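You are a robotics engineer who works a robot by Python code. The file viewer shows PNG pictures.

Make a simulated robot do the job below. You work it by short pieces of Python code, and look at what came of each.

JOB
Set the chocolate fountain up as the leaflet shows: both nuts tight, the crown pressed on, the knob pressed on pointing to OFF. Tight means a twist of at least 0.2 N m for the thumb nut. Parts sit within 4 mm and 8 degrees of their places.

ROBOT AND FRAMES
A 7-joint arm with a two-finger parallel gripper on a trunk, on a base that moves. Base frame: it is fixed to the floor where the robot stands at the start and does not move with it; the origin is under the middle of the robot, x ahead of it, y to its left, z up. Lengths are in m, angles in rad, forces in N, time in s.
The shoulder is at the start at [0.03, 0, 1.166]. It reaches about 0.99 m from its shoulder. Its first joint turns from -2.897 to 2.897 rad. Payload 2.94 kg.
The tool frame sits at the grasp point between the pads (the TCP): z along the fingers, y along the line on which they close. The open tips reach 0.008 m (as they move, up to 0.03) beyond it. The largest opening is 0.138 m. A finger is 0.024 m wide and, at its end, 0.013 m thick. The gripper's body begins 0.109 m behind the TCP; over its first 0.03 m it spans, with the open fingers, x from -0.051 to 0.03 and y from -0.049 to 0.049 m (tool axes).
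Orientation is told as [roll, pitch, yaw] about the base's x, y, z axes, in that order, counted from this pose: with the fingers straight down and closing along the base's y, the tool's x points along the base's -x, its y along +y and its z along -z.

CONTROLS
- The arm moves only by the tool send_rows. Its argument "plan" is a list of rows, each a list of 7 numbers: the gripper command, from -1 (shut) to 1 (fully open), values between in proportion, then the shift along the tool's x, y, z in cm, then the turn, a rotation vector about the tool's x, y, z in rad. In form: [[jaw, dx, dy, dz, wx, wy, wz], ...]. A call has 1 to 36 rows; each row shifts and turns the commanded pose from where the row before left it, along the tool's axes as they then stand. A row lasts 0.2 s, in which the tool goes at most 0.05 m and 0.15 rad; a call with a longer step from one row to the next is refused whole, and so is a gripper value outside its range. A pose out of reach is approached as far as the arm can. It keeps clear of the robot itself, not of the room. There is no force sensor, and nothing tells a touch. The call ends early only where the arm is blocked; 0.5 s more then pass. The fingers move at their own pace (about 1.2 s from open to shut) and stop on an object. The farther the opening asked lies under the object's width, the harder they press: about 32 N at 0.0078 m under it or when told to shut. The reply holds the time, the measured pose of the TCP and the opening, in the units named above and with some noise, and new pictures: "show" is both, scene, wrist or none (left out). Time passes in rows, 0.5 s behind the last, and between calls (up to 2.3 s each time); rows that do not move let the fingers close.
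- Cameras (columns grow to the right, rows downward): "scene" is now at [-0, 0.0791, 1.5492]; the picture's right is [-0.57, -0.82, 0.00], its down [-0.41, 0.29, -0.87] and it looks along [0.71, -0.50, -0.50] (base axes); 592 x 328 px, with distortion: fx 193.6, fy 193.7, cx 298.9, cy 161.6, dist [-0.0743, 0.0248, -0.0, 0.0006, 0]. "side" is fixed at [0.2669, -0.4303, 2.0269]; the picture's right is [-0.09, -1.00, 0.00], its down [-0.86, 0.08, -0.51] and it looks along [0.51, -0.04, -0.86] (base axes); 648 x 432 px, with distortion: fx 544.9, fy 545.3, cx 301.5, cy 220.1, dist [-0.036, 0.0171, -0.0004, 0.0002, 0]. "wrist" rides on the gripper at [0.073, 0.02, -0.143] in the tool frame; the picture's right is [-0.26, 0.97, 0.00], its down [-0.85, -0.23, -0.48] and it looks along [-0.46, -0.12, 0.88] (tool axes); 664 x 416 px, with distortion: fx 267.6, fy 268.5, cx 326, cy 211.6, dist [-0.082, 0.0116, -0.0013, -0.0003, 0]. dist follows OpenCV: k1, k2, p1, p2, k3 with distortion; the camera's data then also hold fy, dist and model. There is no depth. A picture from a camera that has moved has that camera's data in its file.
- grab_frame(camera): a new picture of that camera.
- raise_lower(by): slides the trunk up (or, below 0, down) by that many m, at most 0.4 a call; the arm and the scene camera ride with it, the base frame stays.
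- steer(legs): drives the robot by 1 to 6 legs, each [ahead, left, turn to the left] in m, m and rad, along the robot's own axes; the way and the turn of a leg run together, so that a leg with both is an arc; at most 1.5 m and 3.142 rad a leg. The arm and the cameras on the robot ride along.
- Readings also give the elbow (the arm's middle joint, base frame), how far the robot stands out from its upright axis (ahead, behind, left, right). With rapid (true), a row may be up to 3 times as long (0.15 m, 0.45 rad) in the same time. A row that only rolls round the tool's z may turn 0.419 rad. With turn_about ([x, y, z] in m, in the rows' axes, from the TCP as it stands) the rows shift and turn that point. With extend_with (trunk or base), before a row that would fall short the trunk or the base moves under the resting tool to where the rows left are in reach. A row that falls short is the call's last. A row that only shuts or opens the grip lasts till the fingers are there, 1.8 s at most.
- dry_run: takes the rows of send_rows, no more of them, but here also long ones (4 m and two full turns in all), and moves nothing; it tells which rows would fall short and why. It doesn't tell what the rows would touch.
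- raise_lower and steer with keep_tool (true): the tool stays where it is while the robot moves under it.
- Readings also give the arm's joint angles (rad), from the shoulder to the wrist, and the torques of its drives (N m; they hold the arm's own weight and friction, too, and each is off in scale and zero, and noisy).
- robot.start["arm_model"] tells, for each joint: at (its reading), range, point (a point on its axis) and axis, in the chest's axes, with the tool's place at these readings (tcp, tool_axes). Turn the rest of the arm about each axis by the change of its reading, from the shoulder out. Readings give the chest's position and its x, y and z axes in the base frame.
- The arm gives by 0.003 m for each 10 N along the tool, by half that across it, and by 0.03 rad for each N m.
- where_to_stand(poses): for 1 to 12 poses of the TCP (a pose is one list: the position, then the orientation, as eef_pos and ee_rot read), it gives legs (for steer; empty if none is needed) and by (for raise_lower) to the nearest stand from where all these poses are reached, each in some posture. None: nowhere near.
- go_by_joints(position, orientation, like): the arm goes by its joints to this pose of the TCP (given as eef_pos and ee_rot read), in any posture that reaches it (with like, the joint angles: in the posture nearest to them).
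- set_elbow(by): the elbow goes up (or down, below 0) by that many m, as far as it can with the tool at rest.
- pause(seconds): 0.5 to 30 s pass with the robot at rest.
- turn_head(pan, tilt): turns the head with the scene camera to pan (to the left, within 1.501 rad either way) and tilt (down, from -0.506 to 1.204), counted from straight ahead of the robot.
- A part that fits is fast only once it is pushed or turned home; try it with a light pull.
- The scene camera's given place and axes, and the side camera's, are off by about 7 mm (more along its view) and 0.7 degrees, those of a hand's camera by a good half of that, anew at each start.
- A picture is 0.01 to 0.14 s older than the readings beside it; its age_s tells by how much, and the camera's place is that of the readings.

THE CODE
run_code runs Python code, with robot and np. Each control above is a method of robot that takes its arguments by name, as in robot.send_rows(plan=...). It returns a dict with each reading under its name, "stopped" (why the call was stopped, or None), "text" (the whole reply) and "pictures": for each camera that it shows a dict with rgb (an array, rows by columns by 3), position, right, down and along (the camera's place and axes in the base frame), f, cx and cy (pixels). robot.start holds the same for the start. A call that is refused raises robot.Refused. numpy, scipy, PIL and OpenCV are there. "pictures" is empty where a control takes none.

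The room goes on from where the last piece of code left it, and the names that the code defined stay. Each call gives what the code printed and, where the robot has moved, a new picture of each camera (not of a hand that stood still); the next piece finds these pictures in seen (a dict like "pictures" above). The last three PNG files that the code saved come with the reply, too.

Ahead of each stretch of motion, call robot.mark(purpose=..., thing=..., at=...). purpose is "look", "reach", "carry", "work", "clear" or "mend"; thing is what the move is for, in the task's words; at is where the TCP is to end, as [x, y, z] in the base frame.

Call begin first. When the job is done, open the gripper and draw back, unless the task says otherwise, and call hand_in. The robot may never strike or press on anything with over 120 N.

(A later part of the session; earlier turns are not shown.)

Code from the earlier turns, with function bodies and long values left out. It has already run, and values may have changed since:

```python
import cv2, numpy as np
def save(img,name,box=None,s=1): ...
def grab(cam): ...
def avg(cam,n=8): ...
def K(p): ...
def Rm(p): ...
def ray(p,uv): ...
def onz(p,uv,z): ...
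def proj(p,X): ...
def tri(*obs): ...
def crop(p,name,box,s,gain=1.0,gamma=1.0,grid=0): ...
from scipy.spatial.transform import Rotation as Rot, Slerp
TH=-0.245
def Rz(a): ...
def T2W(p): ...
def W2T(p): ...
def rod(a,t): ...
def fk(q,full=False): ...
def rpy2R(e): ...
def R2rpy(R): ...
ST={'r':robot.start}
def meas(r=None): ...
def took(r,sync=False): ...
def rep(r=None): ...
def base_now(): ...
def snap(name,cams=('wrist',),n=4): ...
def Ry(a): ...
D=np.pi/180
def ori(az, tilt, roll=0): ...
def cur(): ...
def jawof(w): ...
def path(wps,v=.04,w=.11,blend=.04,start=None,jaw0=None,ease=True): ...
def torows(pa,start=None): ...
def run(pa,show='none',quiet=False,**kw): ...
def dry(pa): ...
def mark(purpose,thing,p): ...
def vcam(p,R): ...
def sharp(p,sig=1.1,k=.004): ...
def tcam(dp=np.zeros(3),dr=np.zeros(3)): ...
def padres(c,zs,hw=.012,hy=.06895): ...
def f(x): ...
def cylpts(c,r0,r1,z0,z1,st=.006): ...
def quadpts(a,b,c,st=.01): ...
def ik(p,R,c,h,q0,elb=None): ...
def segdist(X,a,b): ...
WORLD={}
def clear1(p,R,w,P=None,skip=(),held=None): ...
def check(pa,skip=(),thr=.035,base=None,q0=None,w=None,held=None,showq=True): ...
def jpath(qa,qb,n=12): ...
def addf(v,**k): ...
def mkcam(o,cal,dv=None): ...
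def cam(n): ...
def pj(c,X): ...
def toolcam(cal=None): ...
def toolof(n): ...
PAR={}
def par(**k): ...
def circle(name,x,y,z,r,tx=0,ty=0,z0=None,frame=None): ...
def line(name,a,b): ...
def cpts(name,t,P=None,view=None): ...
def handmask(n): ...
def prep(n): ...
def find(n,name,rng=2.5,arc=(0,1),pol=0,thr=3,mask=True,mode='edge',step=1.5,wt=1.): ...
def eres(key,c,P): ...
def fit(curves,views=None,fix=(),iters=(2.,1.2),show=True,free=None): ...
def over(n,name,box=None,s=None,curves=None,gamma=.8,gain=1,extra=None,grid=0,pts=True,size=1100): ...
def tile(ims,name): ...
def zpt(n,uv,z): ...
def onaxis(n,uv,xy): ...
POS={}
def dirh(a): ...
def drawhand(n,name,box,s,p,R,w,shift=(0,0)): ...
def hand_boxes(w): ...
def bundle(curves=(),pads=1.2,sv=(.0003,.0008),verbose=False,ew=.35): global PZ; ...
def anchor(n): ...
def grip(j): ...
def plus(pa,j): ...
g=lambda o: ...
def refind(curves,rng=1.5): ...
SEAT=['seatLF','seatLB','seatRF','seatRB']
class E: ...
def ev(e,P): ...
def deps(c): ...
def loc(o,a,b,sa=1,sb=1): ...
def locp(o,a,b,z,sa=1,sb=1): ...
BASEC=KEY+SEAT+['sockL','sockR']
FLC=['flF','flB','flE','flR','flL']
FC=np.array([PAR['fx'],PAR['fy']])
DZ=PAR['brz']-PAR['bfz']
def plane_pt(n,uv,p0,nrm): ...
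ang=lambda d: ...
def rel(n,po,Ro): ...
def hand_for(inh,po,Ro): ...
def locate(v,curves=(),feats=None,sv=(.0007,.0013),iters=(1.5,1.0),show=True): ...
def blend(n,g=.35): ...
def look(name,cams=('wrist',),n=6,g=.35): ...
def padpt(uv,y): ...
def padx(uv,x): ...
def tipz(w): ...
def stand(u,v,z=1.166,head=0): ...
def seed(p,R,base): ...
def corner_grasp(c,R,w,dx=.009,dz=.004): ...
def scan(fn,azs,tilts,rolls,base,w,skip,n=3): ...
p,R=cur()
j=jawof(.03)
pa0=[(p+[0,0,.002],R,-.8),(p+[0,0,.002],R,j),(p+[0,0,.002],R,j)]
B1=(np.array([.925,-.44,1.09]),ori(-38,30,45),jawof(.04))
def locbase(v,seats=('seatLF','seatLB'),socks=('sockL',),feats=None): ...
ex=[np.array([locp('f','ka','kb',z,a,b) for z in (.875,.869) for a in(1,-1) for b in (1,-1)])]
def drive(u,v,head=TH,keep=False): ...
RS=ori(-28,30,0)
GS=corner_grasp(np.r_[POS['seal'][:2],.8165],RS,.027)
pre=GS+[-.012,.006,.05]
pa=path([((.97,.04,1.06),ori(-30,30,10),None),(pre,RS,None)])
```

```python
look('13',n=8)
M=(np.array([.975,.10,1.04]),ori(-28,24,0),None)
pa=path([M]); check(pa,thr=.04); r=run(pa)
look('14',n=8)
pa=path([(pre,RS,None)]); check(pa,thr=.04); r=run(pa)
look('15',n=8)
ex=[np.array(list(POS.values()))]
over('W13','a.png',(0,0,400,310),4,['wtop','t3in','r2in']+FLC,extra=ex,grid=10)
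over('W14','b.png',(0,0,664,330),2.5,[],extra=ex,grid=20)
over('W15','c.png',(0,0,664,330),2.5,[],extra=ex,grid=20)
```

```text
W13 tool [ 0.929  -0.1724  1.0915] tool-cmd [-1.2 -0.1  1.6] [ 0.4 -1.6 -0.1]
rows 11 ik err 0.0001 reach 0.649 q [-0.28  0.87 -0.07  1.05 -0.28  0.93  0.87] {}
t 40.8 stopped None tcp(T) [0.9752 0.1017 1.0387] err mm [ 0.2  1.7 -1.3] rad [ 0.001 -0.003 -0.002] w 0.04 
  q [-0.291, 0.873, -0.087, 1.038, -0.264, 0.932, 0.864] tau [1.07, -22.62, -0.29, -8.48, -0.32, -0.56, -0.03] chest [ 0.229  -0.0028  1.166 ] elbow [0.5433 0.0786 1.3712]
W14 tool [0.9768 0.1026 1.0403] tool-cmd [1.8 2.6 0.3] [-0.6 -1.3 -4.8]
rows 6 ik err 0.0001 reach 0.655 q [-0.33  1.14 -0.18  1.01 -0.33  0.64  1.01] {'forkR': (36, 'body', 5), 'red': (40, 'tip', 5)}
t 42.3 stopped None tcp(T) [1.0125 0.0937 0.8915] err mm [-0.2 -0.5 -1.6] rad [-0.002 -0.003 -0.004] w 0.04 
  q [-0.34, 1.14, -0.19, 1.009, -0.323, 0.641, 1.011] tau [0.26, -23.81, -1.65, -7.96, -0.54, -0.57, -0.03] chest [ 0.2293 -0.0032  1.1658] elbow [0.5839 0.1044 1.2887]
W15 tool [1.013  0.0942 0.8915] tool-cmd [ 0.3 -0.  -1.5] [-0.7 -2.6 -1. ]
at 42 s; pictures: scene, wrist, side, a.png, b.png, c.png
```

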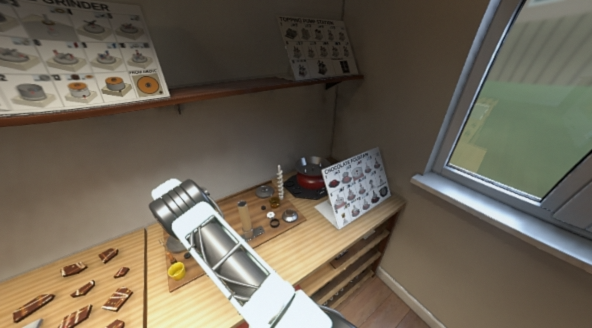

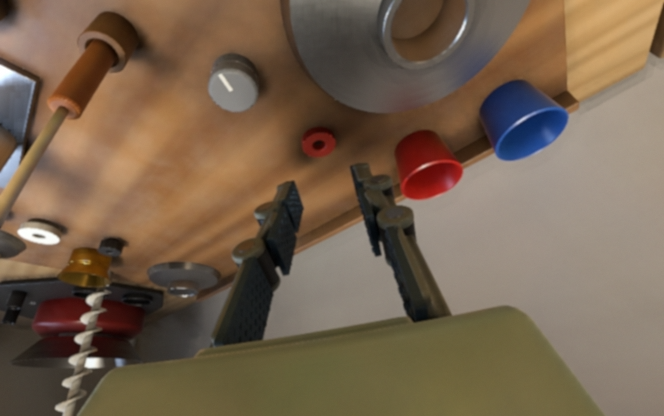

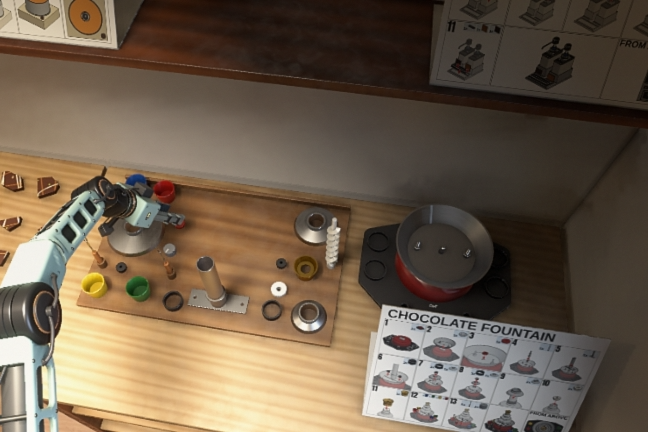

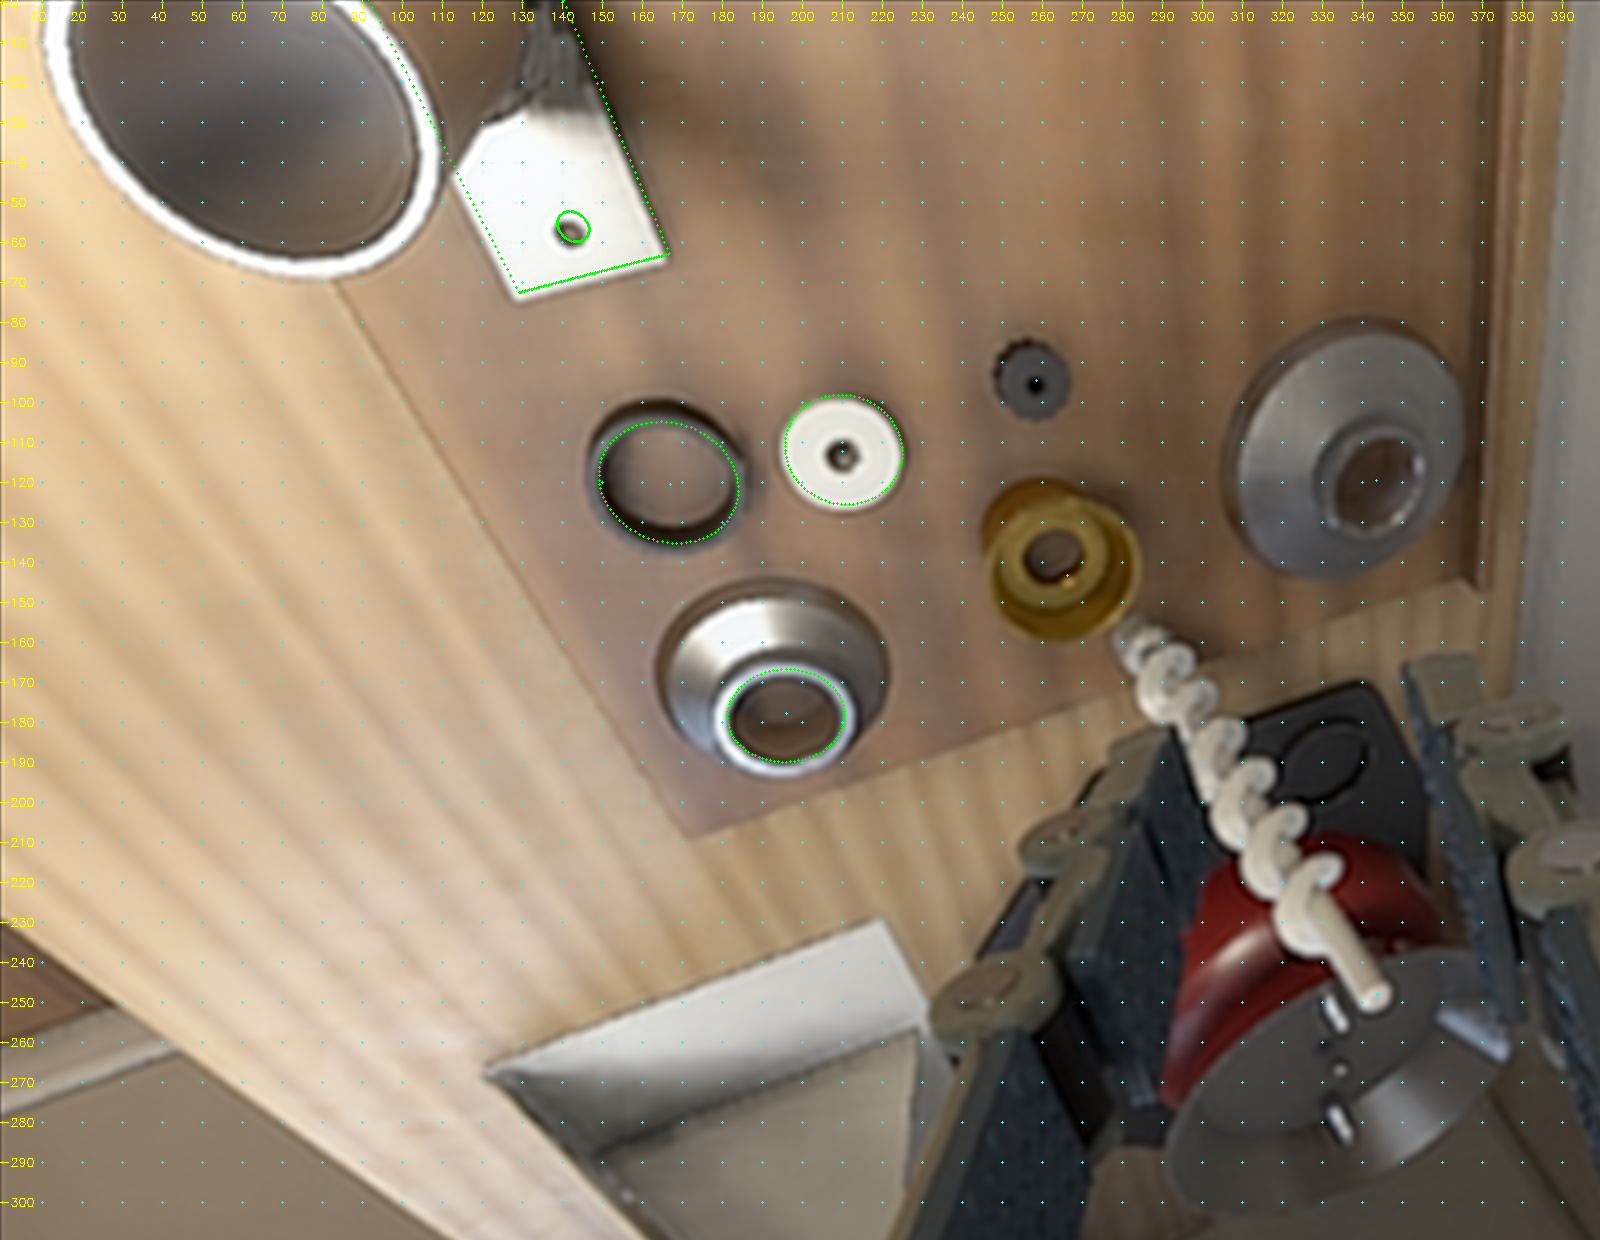

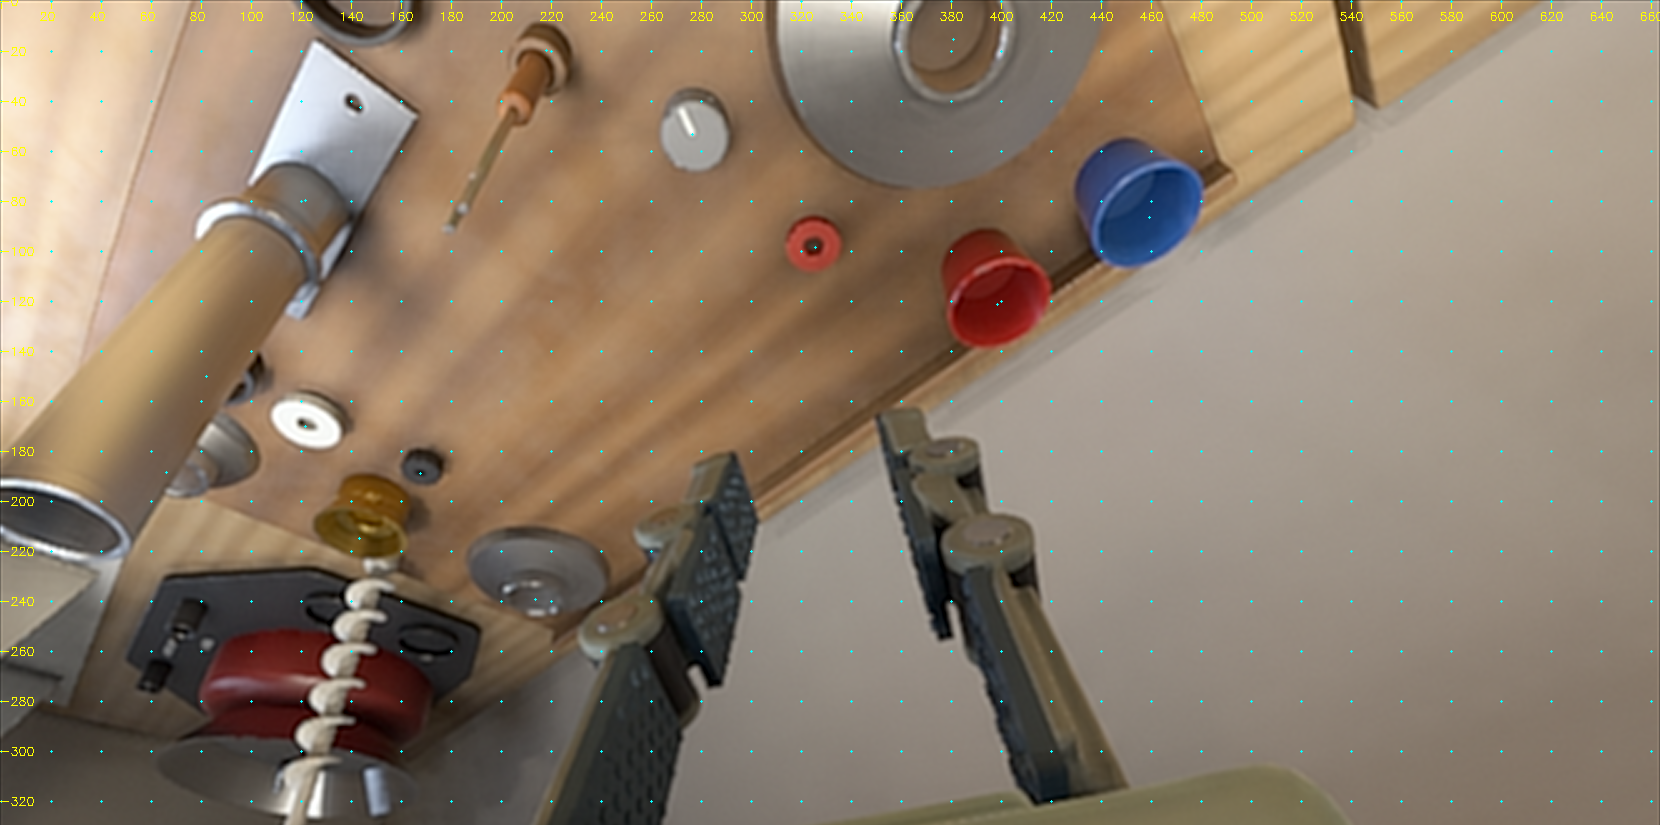

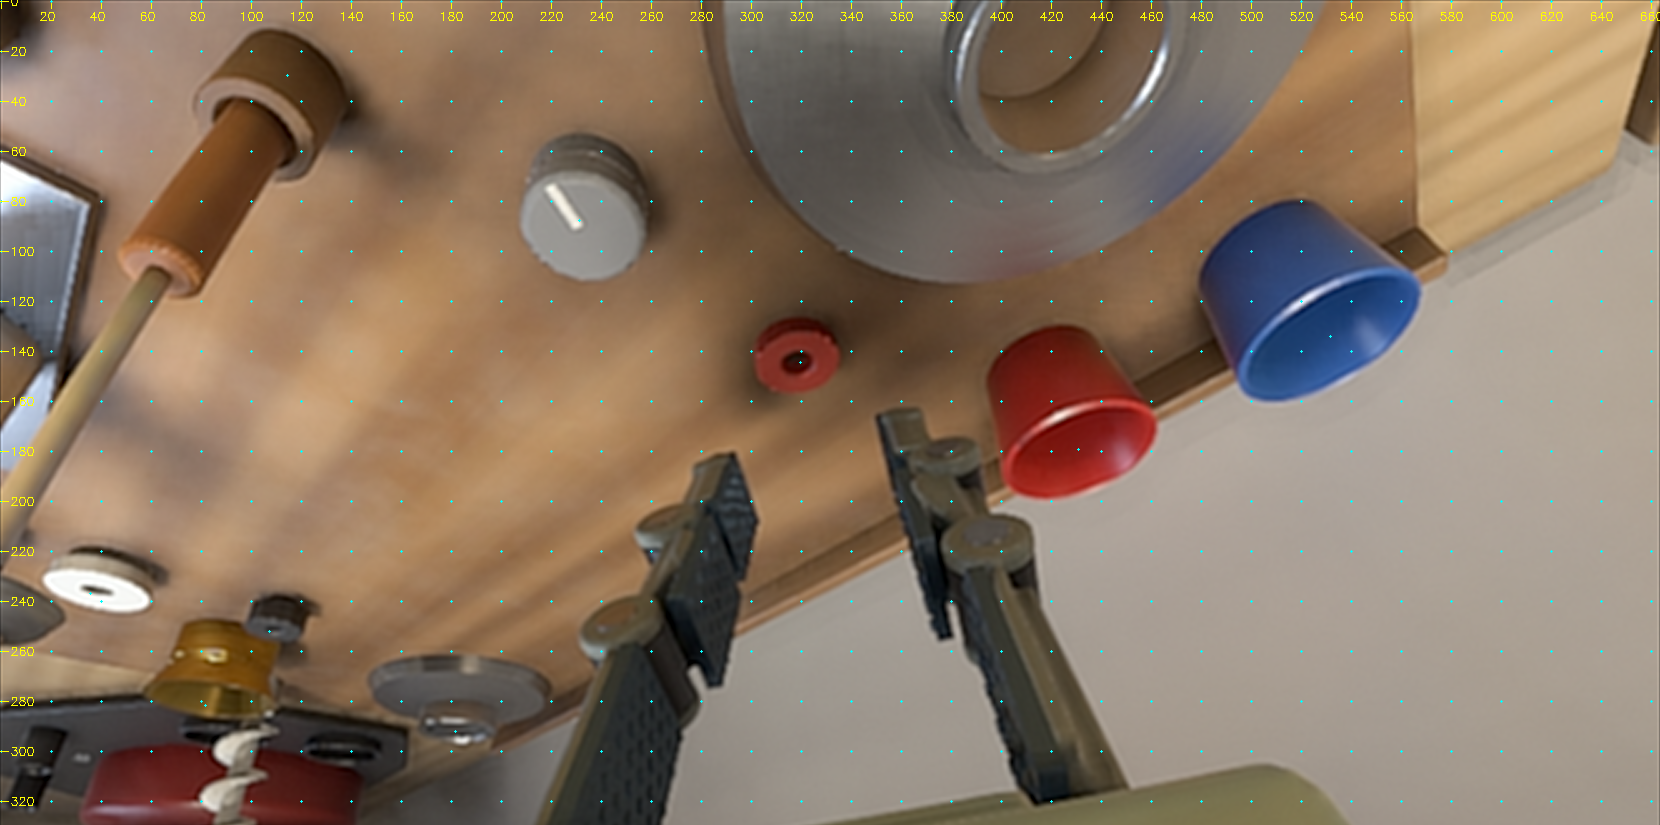

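```python
for v in ['W13','W14','W15']: find(v,'wtop',2.5,pol=-1,thr=8)
find('W13','t3in',2,pol=1,thr=4); find('W13','flE',2.5,arc=(.1,.9),thr=5); find('W13','flB',2,arc=(.03,.2),thr=5); find('W13','flF',2,arc=(.03,.2),thr=5); find('W13','flR',2,pol=1,thr=5)
find('W14','flL',2,pol=1,thr=5)
line('flE2',(*loc('u','ufa','ufb',-1,1),'ufz'),(*loc('u','ufa','ufb',1,1),'ufz')); FLC=['flF','flB','flE','flE2','flR','flL']
find('W14','flE2',2.5,arc=(.1,.9),thr=5); find('W14','flF',2,arc=(.7,.97),thr=5); find('W14','flB',2,arc=(.8,.97),thr=5)
ALLC=['brim','bfloor','wtop','t3in','r2in']+BASEC+FLC
for v in ['W13','W14','W15']: locate(v,ALLC)
par(sx=1.0285,sy=.086,sz=.818,sr=.0138,si=.0055,sbz=.811); circle('sin','sx','sy','sz','si'); circle('sbot','sx','sy','sbz','sr')
for v in ['W5','W14','W15','S0']: find(v,'stop',1.5,thr=3,arc=(-.33,.2) if v!='W5' else (-.1,.55)); find(v,'sin',1.5,pol=1,thr=3)
find('W15','sbot',2,thr=2,arc=(.28,.55))
fit(['stop','sin','sbot'])
tile([over(v,None,curves=['stop','sin','sbot'],size=520) for v in ['W5','W14','W15']],'a.png')
```

```text
W13 dv [ 1.   1.1  0.   1.  -1.6 -1.1] wtop:59,0.13 t3in:54,0.23 flF:16,0.25 flB:16,0.04 flE:20,0.23 flR:16,0.35
W14 dv [-0.1 -0.1  0.4 -0.8 -0.   0.7] wtop:47,0.14 flF:21,0.09 flB:12,0.21 flE2:27,0.04 flL:16,0.49
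W15 dv [-1.  -0.4  1.  -1.3  0.6 -1.2] wtop:64,0.16
sbz 813.5(0.4)  si 5.1(0.1)  sr 13.8(0.1)  sx 1027.3(0.2)  sy 84.8(0.1)  sz 820.2(0.3)
    W5/stop:24,0.50 W5/sin:13,0.44 W14/stop:22,0.55 W14/sin:15,0.47 W15/stop:31,0.25 W15/sin:22,0.36 S0/stop:10,0.33 S0/sin:8,0.23 W15/sbot:18,0.06
at 42 s; pictures: a.png
```

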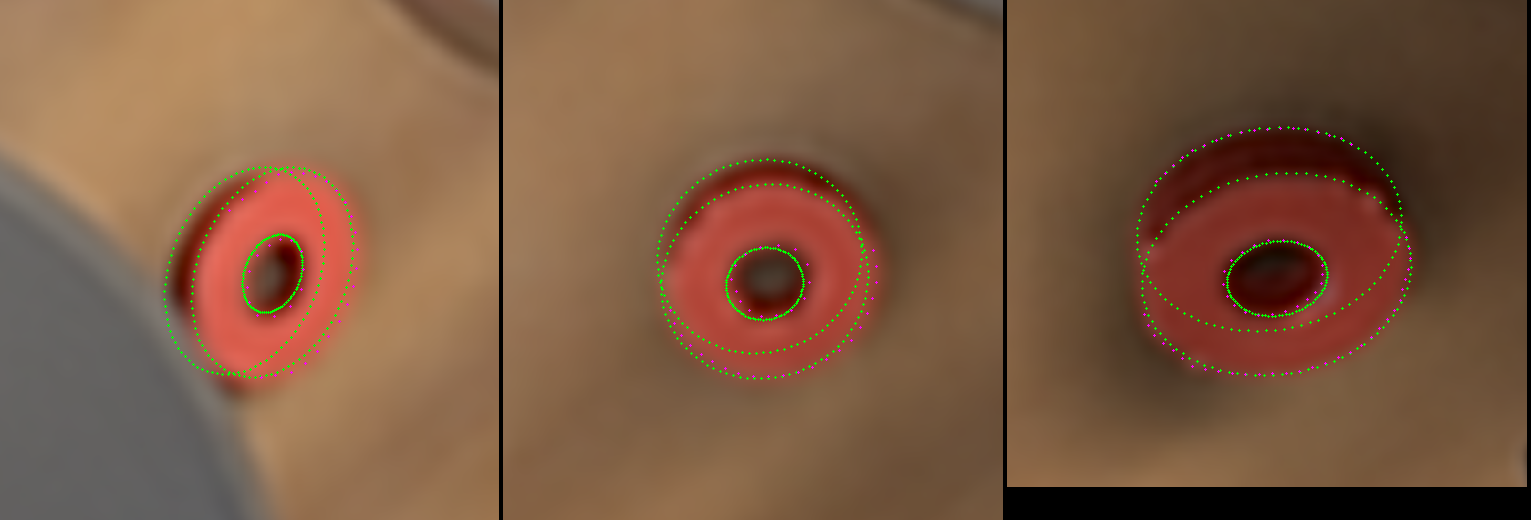

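```python
def cg(cxy,zc,R,w,d=.001):
    s=1 if R[2,0]<0 else -1; h=R[:,2].copy(); h[2]=0; h/=np.linalg.norm(h)
    return np.r_[cxy[:2],zc]-d*h-R@[s*.012,0,tipz(w)]
blend('W15',.6)
SC=np.array([PAR['sx'],PAR['sy']]); GS=cg(SC,.8135,RS,.03,.0015)
pa=path([(GS+[0,0,.012],RS,None,.025),(GS,RS,None,.01)]); check(pa,thr=.025)
mark('reach','seal',GS)
r=run(plus(pa,jawof(.020)))
look('16',n=6)
over('W16','a.png',(250,130,400,260),8,['stop','sin','sbot'],gamma=.6,grid=10)
```

```text
rows 5 ik err 0.0001 reach 0.666 q [-0.32  1.25 -0.19  0.92 -0.32  0.62  1.01] {'tray': (2, 'tip', 4), 'seal': (4, 'tip', 4), 'table': (13, 'tip', 4), 't1': (19, 'tip', 4)}
t 44.4 stopped None tcp(T) [1.0236 0.0889 0.8452] err mm [1.5 1.4 0.1] rad [-0.002 -0.003  0.001] w 0.0276 
  q [-0.321, 1.26, -0.192, 0.909, -0.318, 0.62, 1.014] tau [0.52, -23.73, -1.48, -8.14, -0.43, -0.46, -0.06] chest [ 0.2294 -0.0035  1.1658] elbow [0.5953 0.1013 1.2402]
W16 tool [1.023  0.0889 0.8456] tool-cmd [0.9 1.4 0.5] [-2.3 -2.4 -2.4]
at 44 s; pictures: scene, wrist, side, a.png
```

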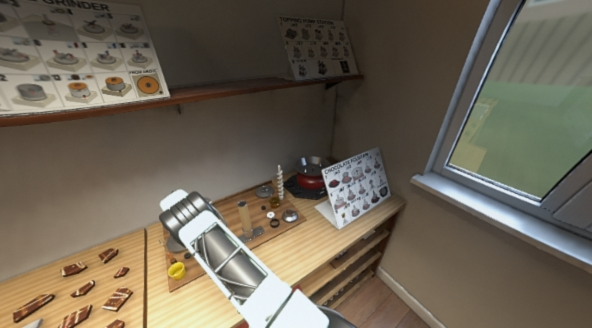

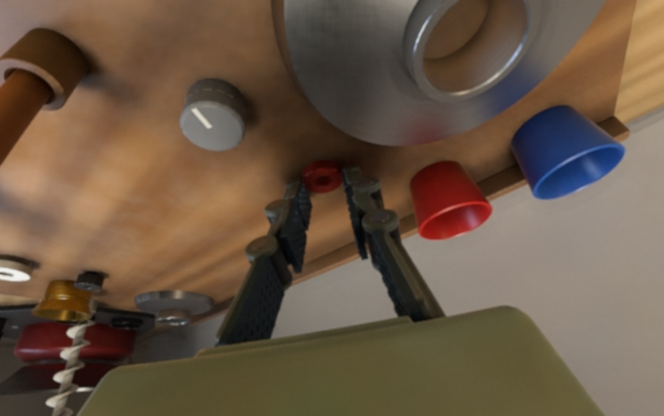

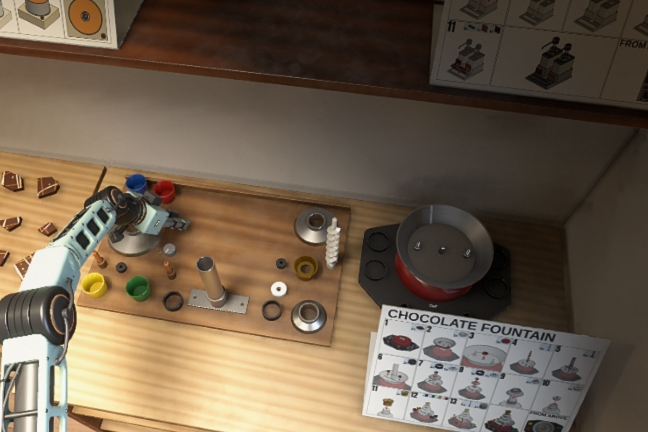

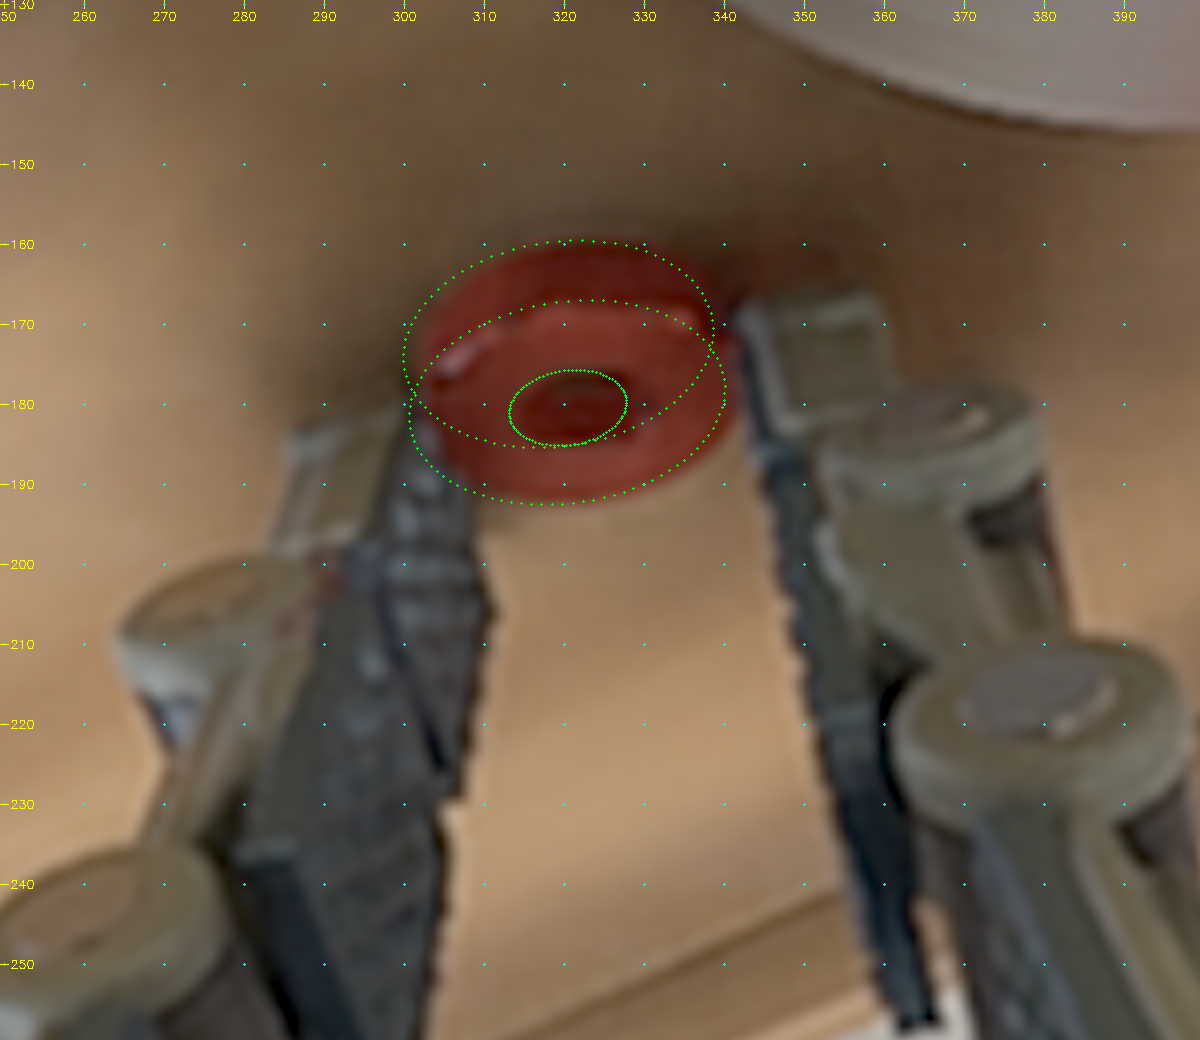

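```python
del WORLD['seal']
p,R=cur(); RP=ori(-14,30,0)
M=(np.array([.975,-.075,1.11]),RP,None)
pa=path([(p+[0,0,.03],R,None,.02),(p+[-.015,-.02,.18],R,None),M]); check(pa,thr=.03,skip=('tray','table'),w=.028)
check([(M[0]+[0,dv,0],RP,-.6) for dv in np.linspace(0,-.48,17)],thr=.06,base=stand(.23,-.25),q0=seed(M[0],RP,stand(.23,-.25))[0])
mark('carry','seal',np.r_[FC,.915])
r=run(pa)
look('17',n=6)
over('W17','a.png',(250,130,400,260),8,[],gamma=.6,grid=10)
```

```text
rows 12 ik err 0.0002 reach 0.666 q [ 0.11  0.65  0.07  1.27 -0.2   0.72  0.3 ] {'t1': (25, 'tip', 0)}
rows 17 ik err 0.0001 reach 0.668 q [ 0.39  0.85 -0.11  0.91  0.23  0.88 -0.3 ] {'auger': (46, 'tip', 7)}
t 47.3 stopped None tcp(T) [ 0.9749 -0.0761  1.1109] err mm [-0.1 -1.1  0.9] rad [ 0.004 -0.    -0.003] w 0.0276 
  q [0.124, 0.651, 0.087, 1.265, -0.209, 0.719, 0.302] tau [0.0, -19.53, 0.78, -9.17, -0.18, -0.84, -0.04] chest [ 0.2294 -0.0035  1.1663] elbow [ 0.503  -0.0327  1.4342]
W17 tool [ 0.9752 -0.0765  1.1111] tool-cmd [ 0.2 -1.5  1.1] [ 5.   3.  -2.9]
at 47 s; pictures: scene, wrist, side, a.png
```

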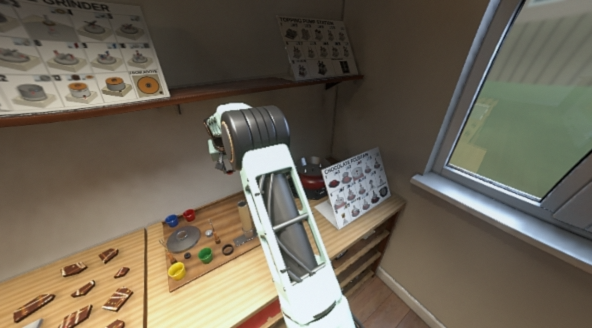

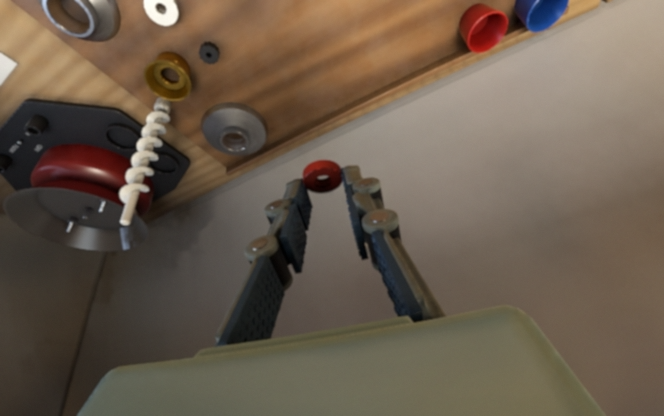

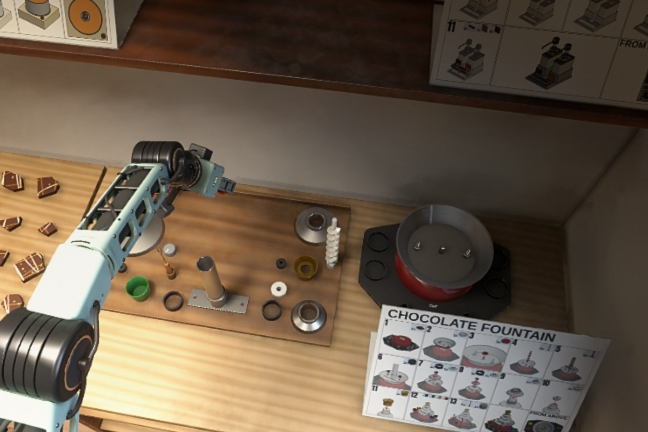

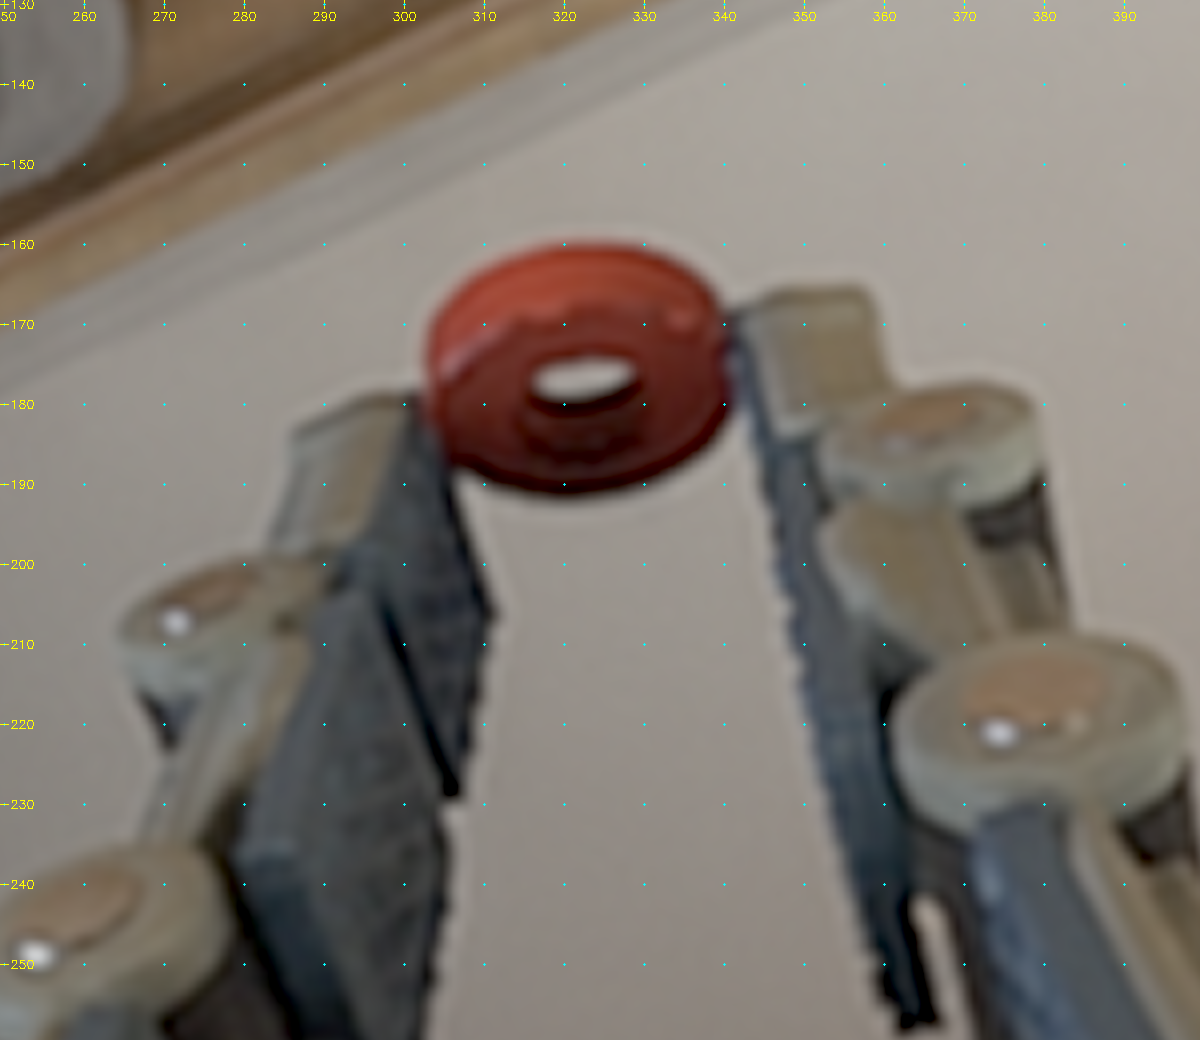

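```python
find('W16','wtop',3,pol=-1,thr=8); find('W17','wtop',3,pol=-1,thr=8); locate('W16',ALLC)
IS=rel('W16',np.r_[SC,PAR['sz']],np.eye(3)); print('seal top centre in tool',IS[0]); IS[0][1]=0
def held(n,inh,pre='h'):
    p,R=toolof(n); c=p+R@inh[0]; tl=np.cross([0,0,1],(R@inh[1])[:,2])
    par(**{pre+'x':(c[0],.002),pre+'y':(c[1],.002),pre+'z':(c[2],.002),pre+'tx':(tl[0],.1),pre+'ty':(tl[1],.1)}); return c,tl
def hcirc(name,dz,r,pre='h'): circle(name,pre+'x',pre+'y',[pre+'z',dz],r,pre+'tx',pre+'ty',pre+'z')
def hpose(pre='h'): return np.array([PAR[pre+a] for a in 'xyz']),Rot.from_rotvec([PAR[pre+'tx'],PAR[pre+'ty'],0]).as_matrix()
print(held('W17',IS)); par(hsr=(.0138,.0003),hst=(-.007,.001),hsi=(.0055,.0005))
hcirc('hs1',0,'hsr'); hcirc('hs0','hst','hsr'); hcirc('hsi1',0,'hsi'); hcirc('hsi0','hst','hsi')
a0=-14/360
find('W17','hs1',2,arc=(a0-.2,a0+.2),pol=1,mask=False); find('W17','hs0',2,arc=(a0+.3,a0+.7),pol=1,mask=False); find('W17','hsi1',1.5,arc=(a0+.36,a0+.64),pol=-1,mask=False); find('W17','hsi0',1.5,arc=(a0-.14,a0+.14),pol=-1,mask=False)
fit(['hs1','hs0','hsi1','hsi0']); print(rel('W17',*hpose())[0])
over('W17','a.png',curves=['hs1','hs0','hsi1','hsi0'],size=700)
r=drive(.23,-.48)
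```

```text
W16 dv [ 0.  -0.  -0.1  0.5  0.   0. ] wtop:40,0.30
seal top centre in tool [ 0.0077 -0.0016  0.0247]
(array([ 0.9806, -0.0777,  1.0858]), array([ 0.0062,  0.0057, -0.    ]))
hsi 5.8(0.4)  hsr 13.7(0.2)  hst -6.2(0.5)  htx 19.8(16.0)  hty -15.4(20.3)  hx 980.8(1.3)  hy -77.9(0.5)  hz 1085.5(1.2)
    W17/hs1:27,0.05 W17/hs0:29,0.05 W17/hsi1:9,0.23 W17/hsi0:8,0.17
[ 0.0076 -0.0001  0.0251]
t 52.1 stopped None tcp(T) [ 0.9776 -0.5539  1.1111] err mm [ 2.4 -0.3  0.3] rad [ 0.     0.003 -0.001] w 0.0276 
  q [0.119, 0.654, 0.084, 1.26, -0.215, 0.724, 0.304] tau [0.03, -20.18, 0.53, -8.73, -0.24, -0.97, -0.02] chest [ 0.2297 -0.4804  1.1668] elbow [ 0.5077 -0.5073  1.4327]
  head -0.001482348450671439 [0.777, 0.283, 0.283, 0.283]
at 52 s; pictures: scene, wrist, side, a.png
```

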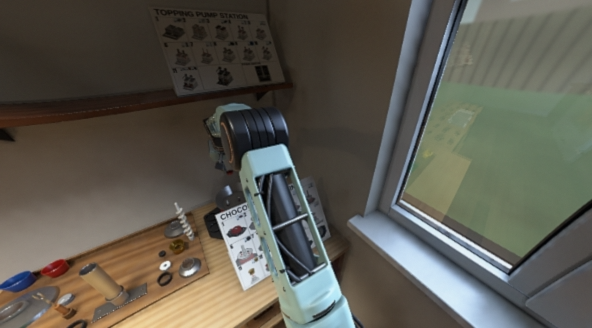

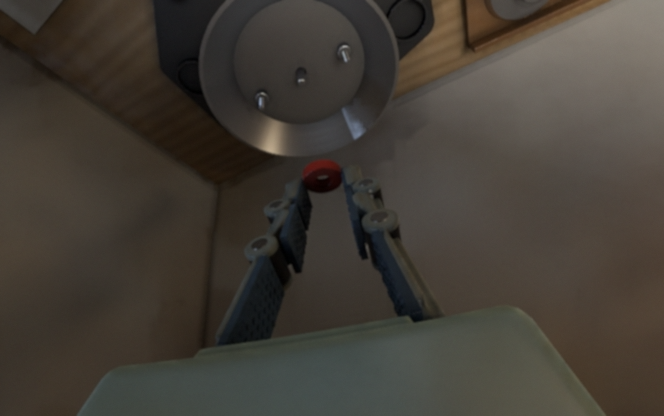

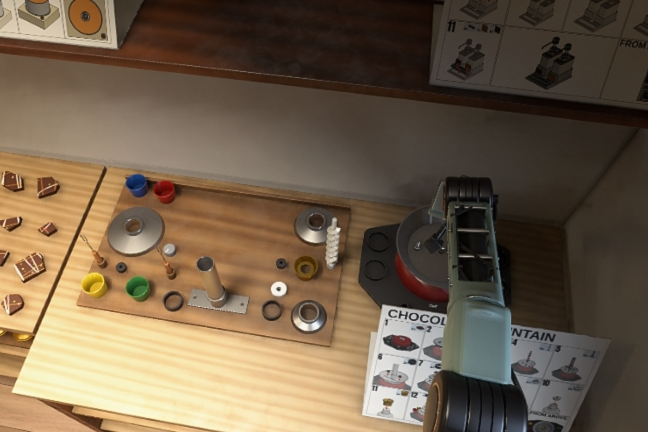

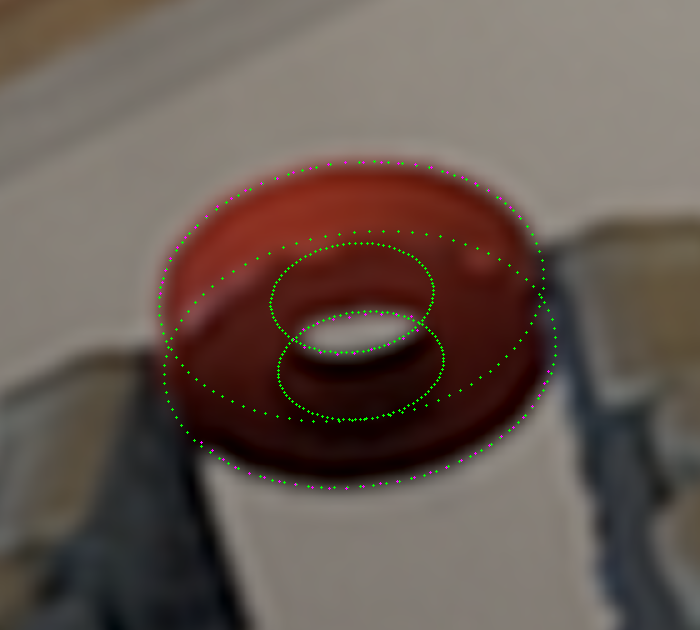

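```python
IS=(np.array([.0076,-.0001,.0250]),IS[1])
look('18',n=8,g=.6)
par(bx2=FC[0],by2=FC[1],bz2=.882)
circle('Brim','bx2','by2',['bz2',DZ],'Brr'); circle('Bfloor','bx2','by2','bz2','Bfr'); par(Brr=(.1118,.0005),Bfr=(.0795,.0005))
H=hand_for(IS,np.r_[FC,.918],Rz(14*D)); print(H[0],H[1][:,2])
pa=path([(H[0]+[0,0,.06],H[1],None),(*H,None,.02)]); check(pa,thr=.04,w=.028)
r=run(pa)
look('19',('wrist','side'),n=10,g=0)
over('W18','a.png',(150,0,450,170),5,['Brim','Bfloor']+SEAT,gamma=.6,extra=[np.r_[FC,.9013]],grid=10)
over('W19','b.png',(130,40,520,300),4,['Brim','Bfloor']+SEAT,gamma=.55,extra=[np.r_[FC,.9013]],grid=10)
```

```text
W18 tool [ 0.9763 -0.5543  1.11  ] tool-cmd [ 1.1 -0.7 -0.8] [-1.7  2.6 -0.7]
[ 1.0053 -0.5745  0.9434] [ 0.4872 -0.1231 -0.8646]
rows 8 ik err 0.0002 reach 0.618 q [ 0.12  0.94  0.04  1.25 -0.24  0.44  0.33] {'studs': (26, 'tip', 7), 'bowl': (30, 'tip', 7)}
t 54.8 stopped None tcp(T) [ 1.0061 -0.5732  0.9433] err mm [ 0.8  1.3 -0.1] rad [-0.002  0.003 -0.001] w 0.0276 
  q [0.11, 0.941, 0.03, 1.241, -0.232, 0.452, 0.328] tau [1.19, -22.35, 0.77, -8.62, -0.12, -0.78, -0.13] chest [ 0.2298 -0.4806  1.1668] elbow [ 0.5685 -0.515   1.3528]
W19 tool [ 1.0062 -0.5728  0.9434] tool-cmd [0.9 1.8 0. ] [-2.8  3.  -0.2]
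at 55 s; pictures: scene, wrist, side, a.png, b.png
```

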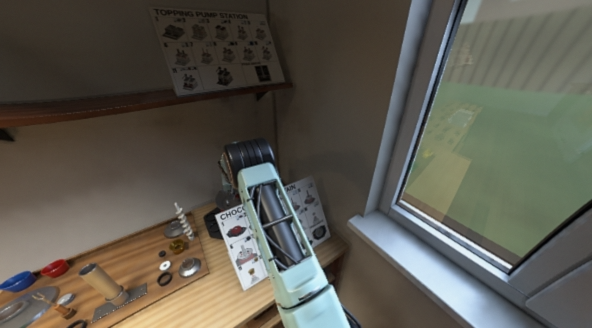

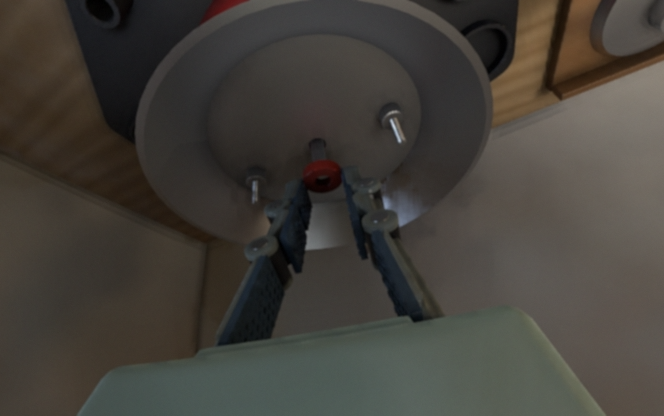

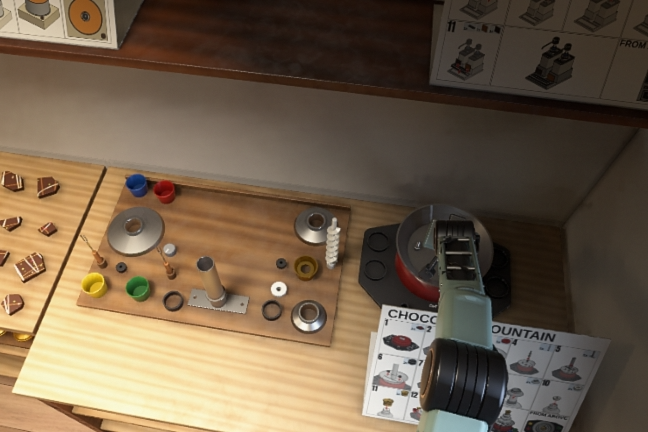

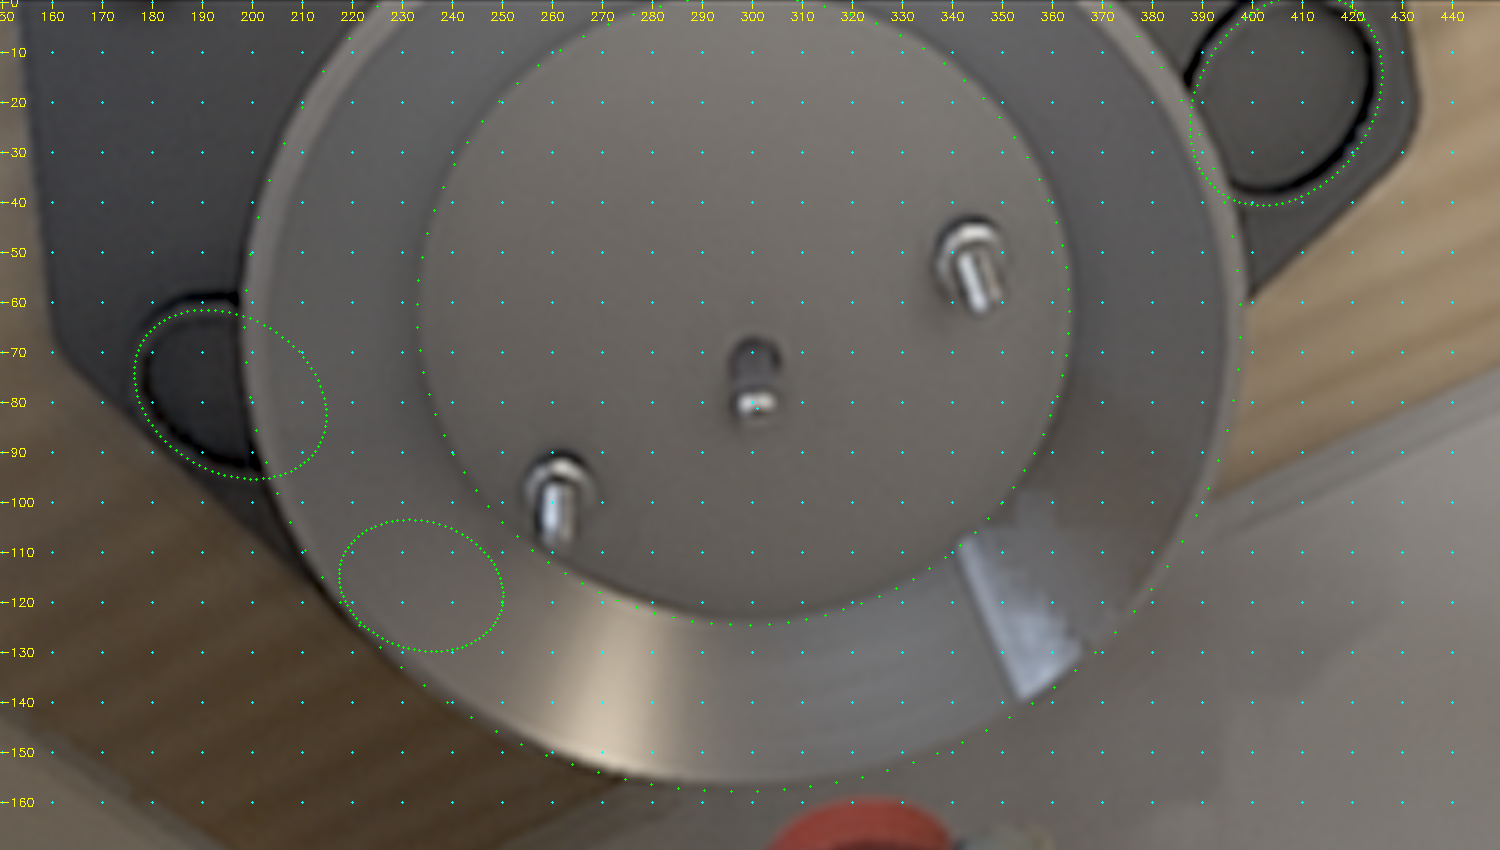

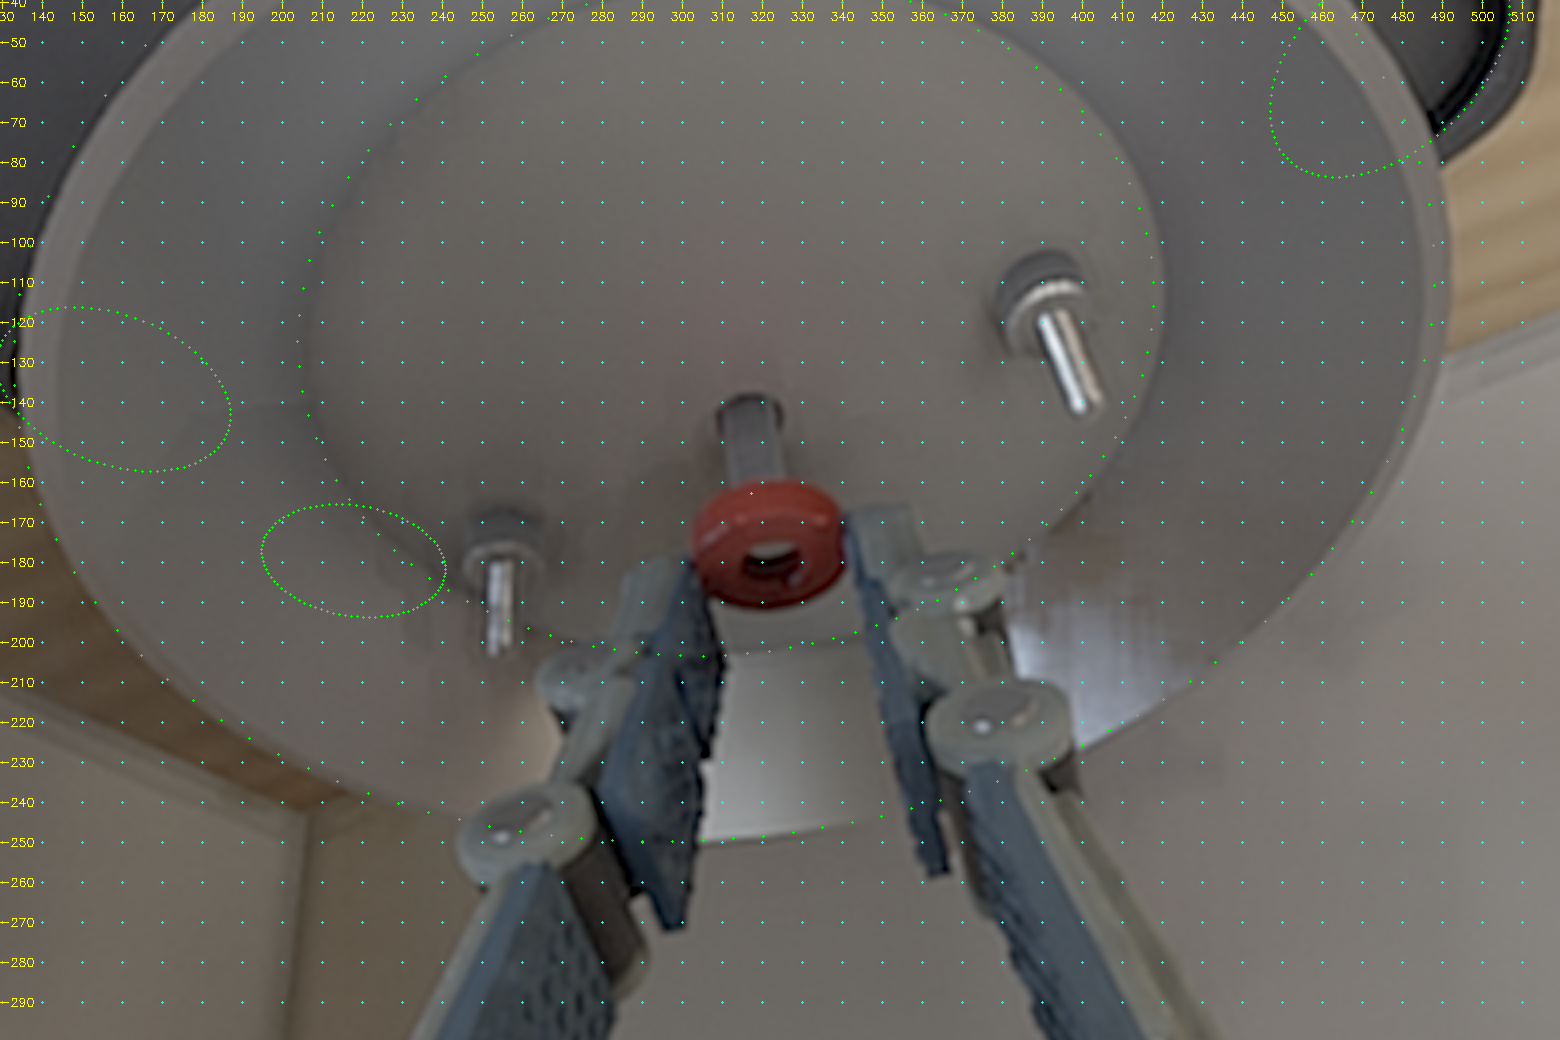

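```python
def sil(name,x,y,z0,z1,r,v,side):
    """silhouette line of an upright cylinder as seen in view v"""
    c=cam(v)['position'].copy(); dd=(x,y,r)
    def pt(P,i):
        o=np.array([ev(x,P),ev(y,P)]); d=o-c[:2]; L=np.linalg.norm(d); d/=L; rr=ev(r,P); k=rr/L
        return (o+rr*(side*np.array([-d[1],d[0]])*np.sqrt(1-k*k)-k*d))[i]
    X,Y=E(lambda P:pt(P,0),*dd),E(lambda P:pt(P,1),*dd); line(name,(X,Y,z0),(X,Y,z1))
for v in ['W18','W19']:
    find(v,'Brim',3,thr=.8); find(v,'Bfloor',3,thr=.4)
    fit(['Brim','Bfloor'],views=[v],free=['bx2','by2','bz2']); 
par(spx=PAR['bx2'],spy=PAR['by2'],spr=(.005,.001))
sil('spL','spx','spy',.886,.896,'spr','W19',1); sil('spR','spx','spy',.886,.896,'spr','W19',-1)
find('W19','spL',2,thr=.5,mask=False); find('W19','spR',2,thr=.5,mask=False); fit(['spL','spR'],free=['spy','spr'])
p,R=toolof('W19'); print('seal',p+R@IS[0],'axis',FC)
over('W19','a.png',(120,0,510,260),4,['Brim','Bfloor','spL','spR'],gamma=.55)
over('W19','b.png',(290,125,350,200),14,['spL','spR'],gamma=.6,gain=1.5)
```

```text
bx2 1010.6(0.1)  by2 -575.1(0.1)  bz2 881.9(0.2)
    W18/Brim:87,0.67 W18/Bfloor:108,0.17
bx2 1011.2(0.1)  by2 -574.6(0.1)  bz2 883.6(0.1)
    W19/Brim:75,0.56 W19/Bfloor:92,0.41
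spy -574.6(0.1)  spr 5.1(0.1)
    W19/spL:8,0.20 W19/spR:8,0.09
seal [ 1.0119 -0.5744  0.918 ] axis [ 1.0111 -0.5761]
at 55 s; pictures: a.png, b.png
```

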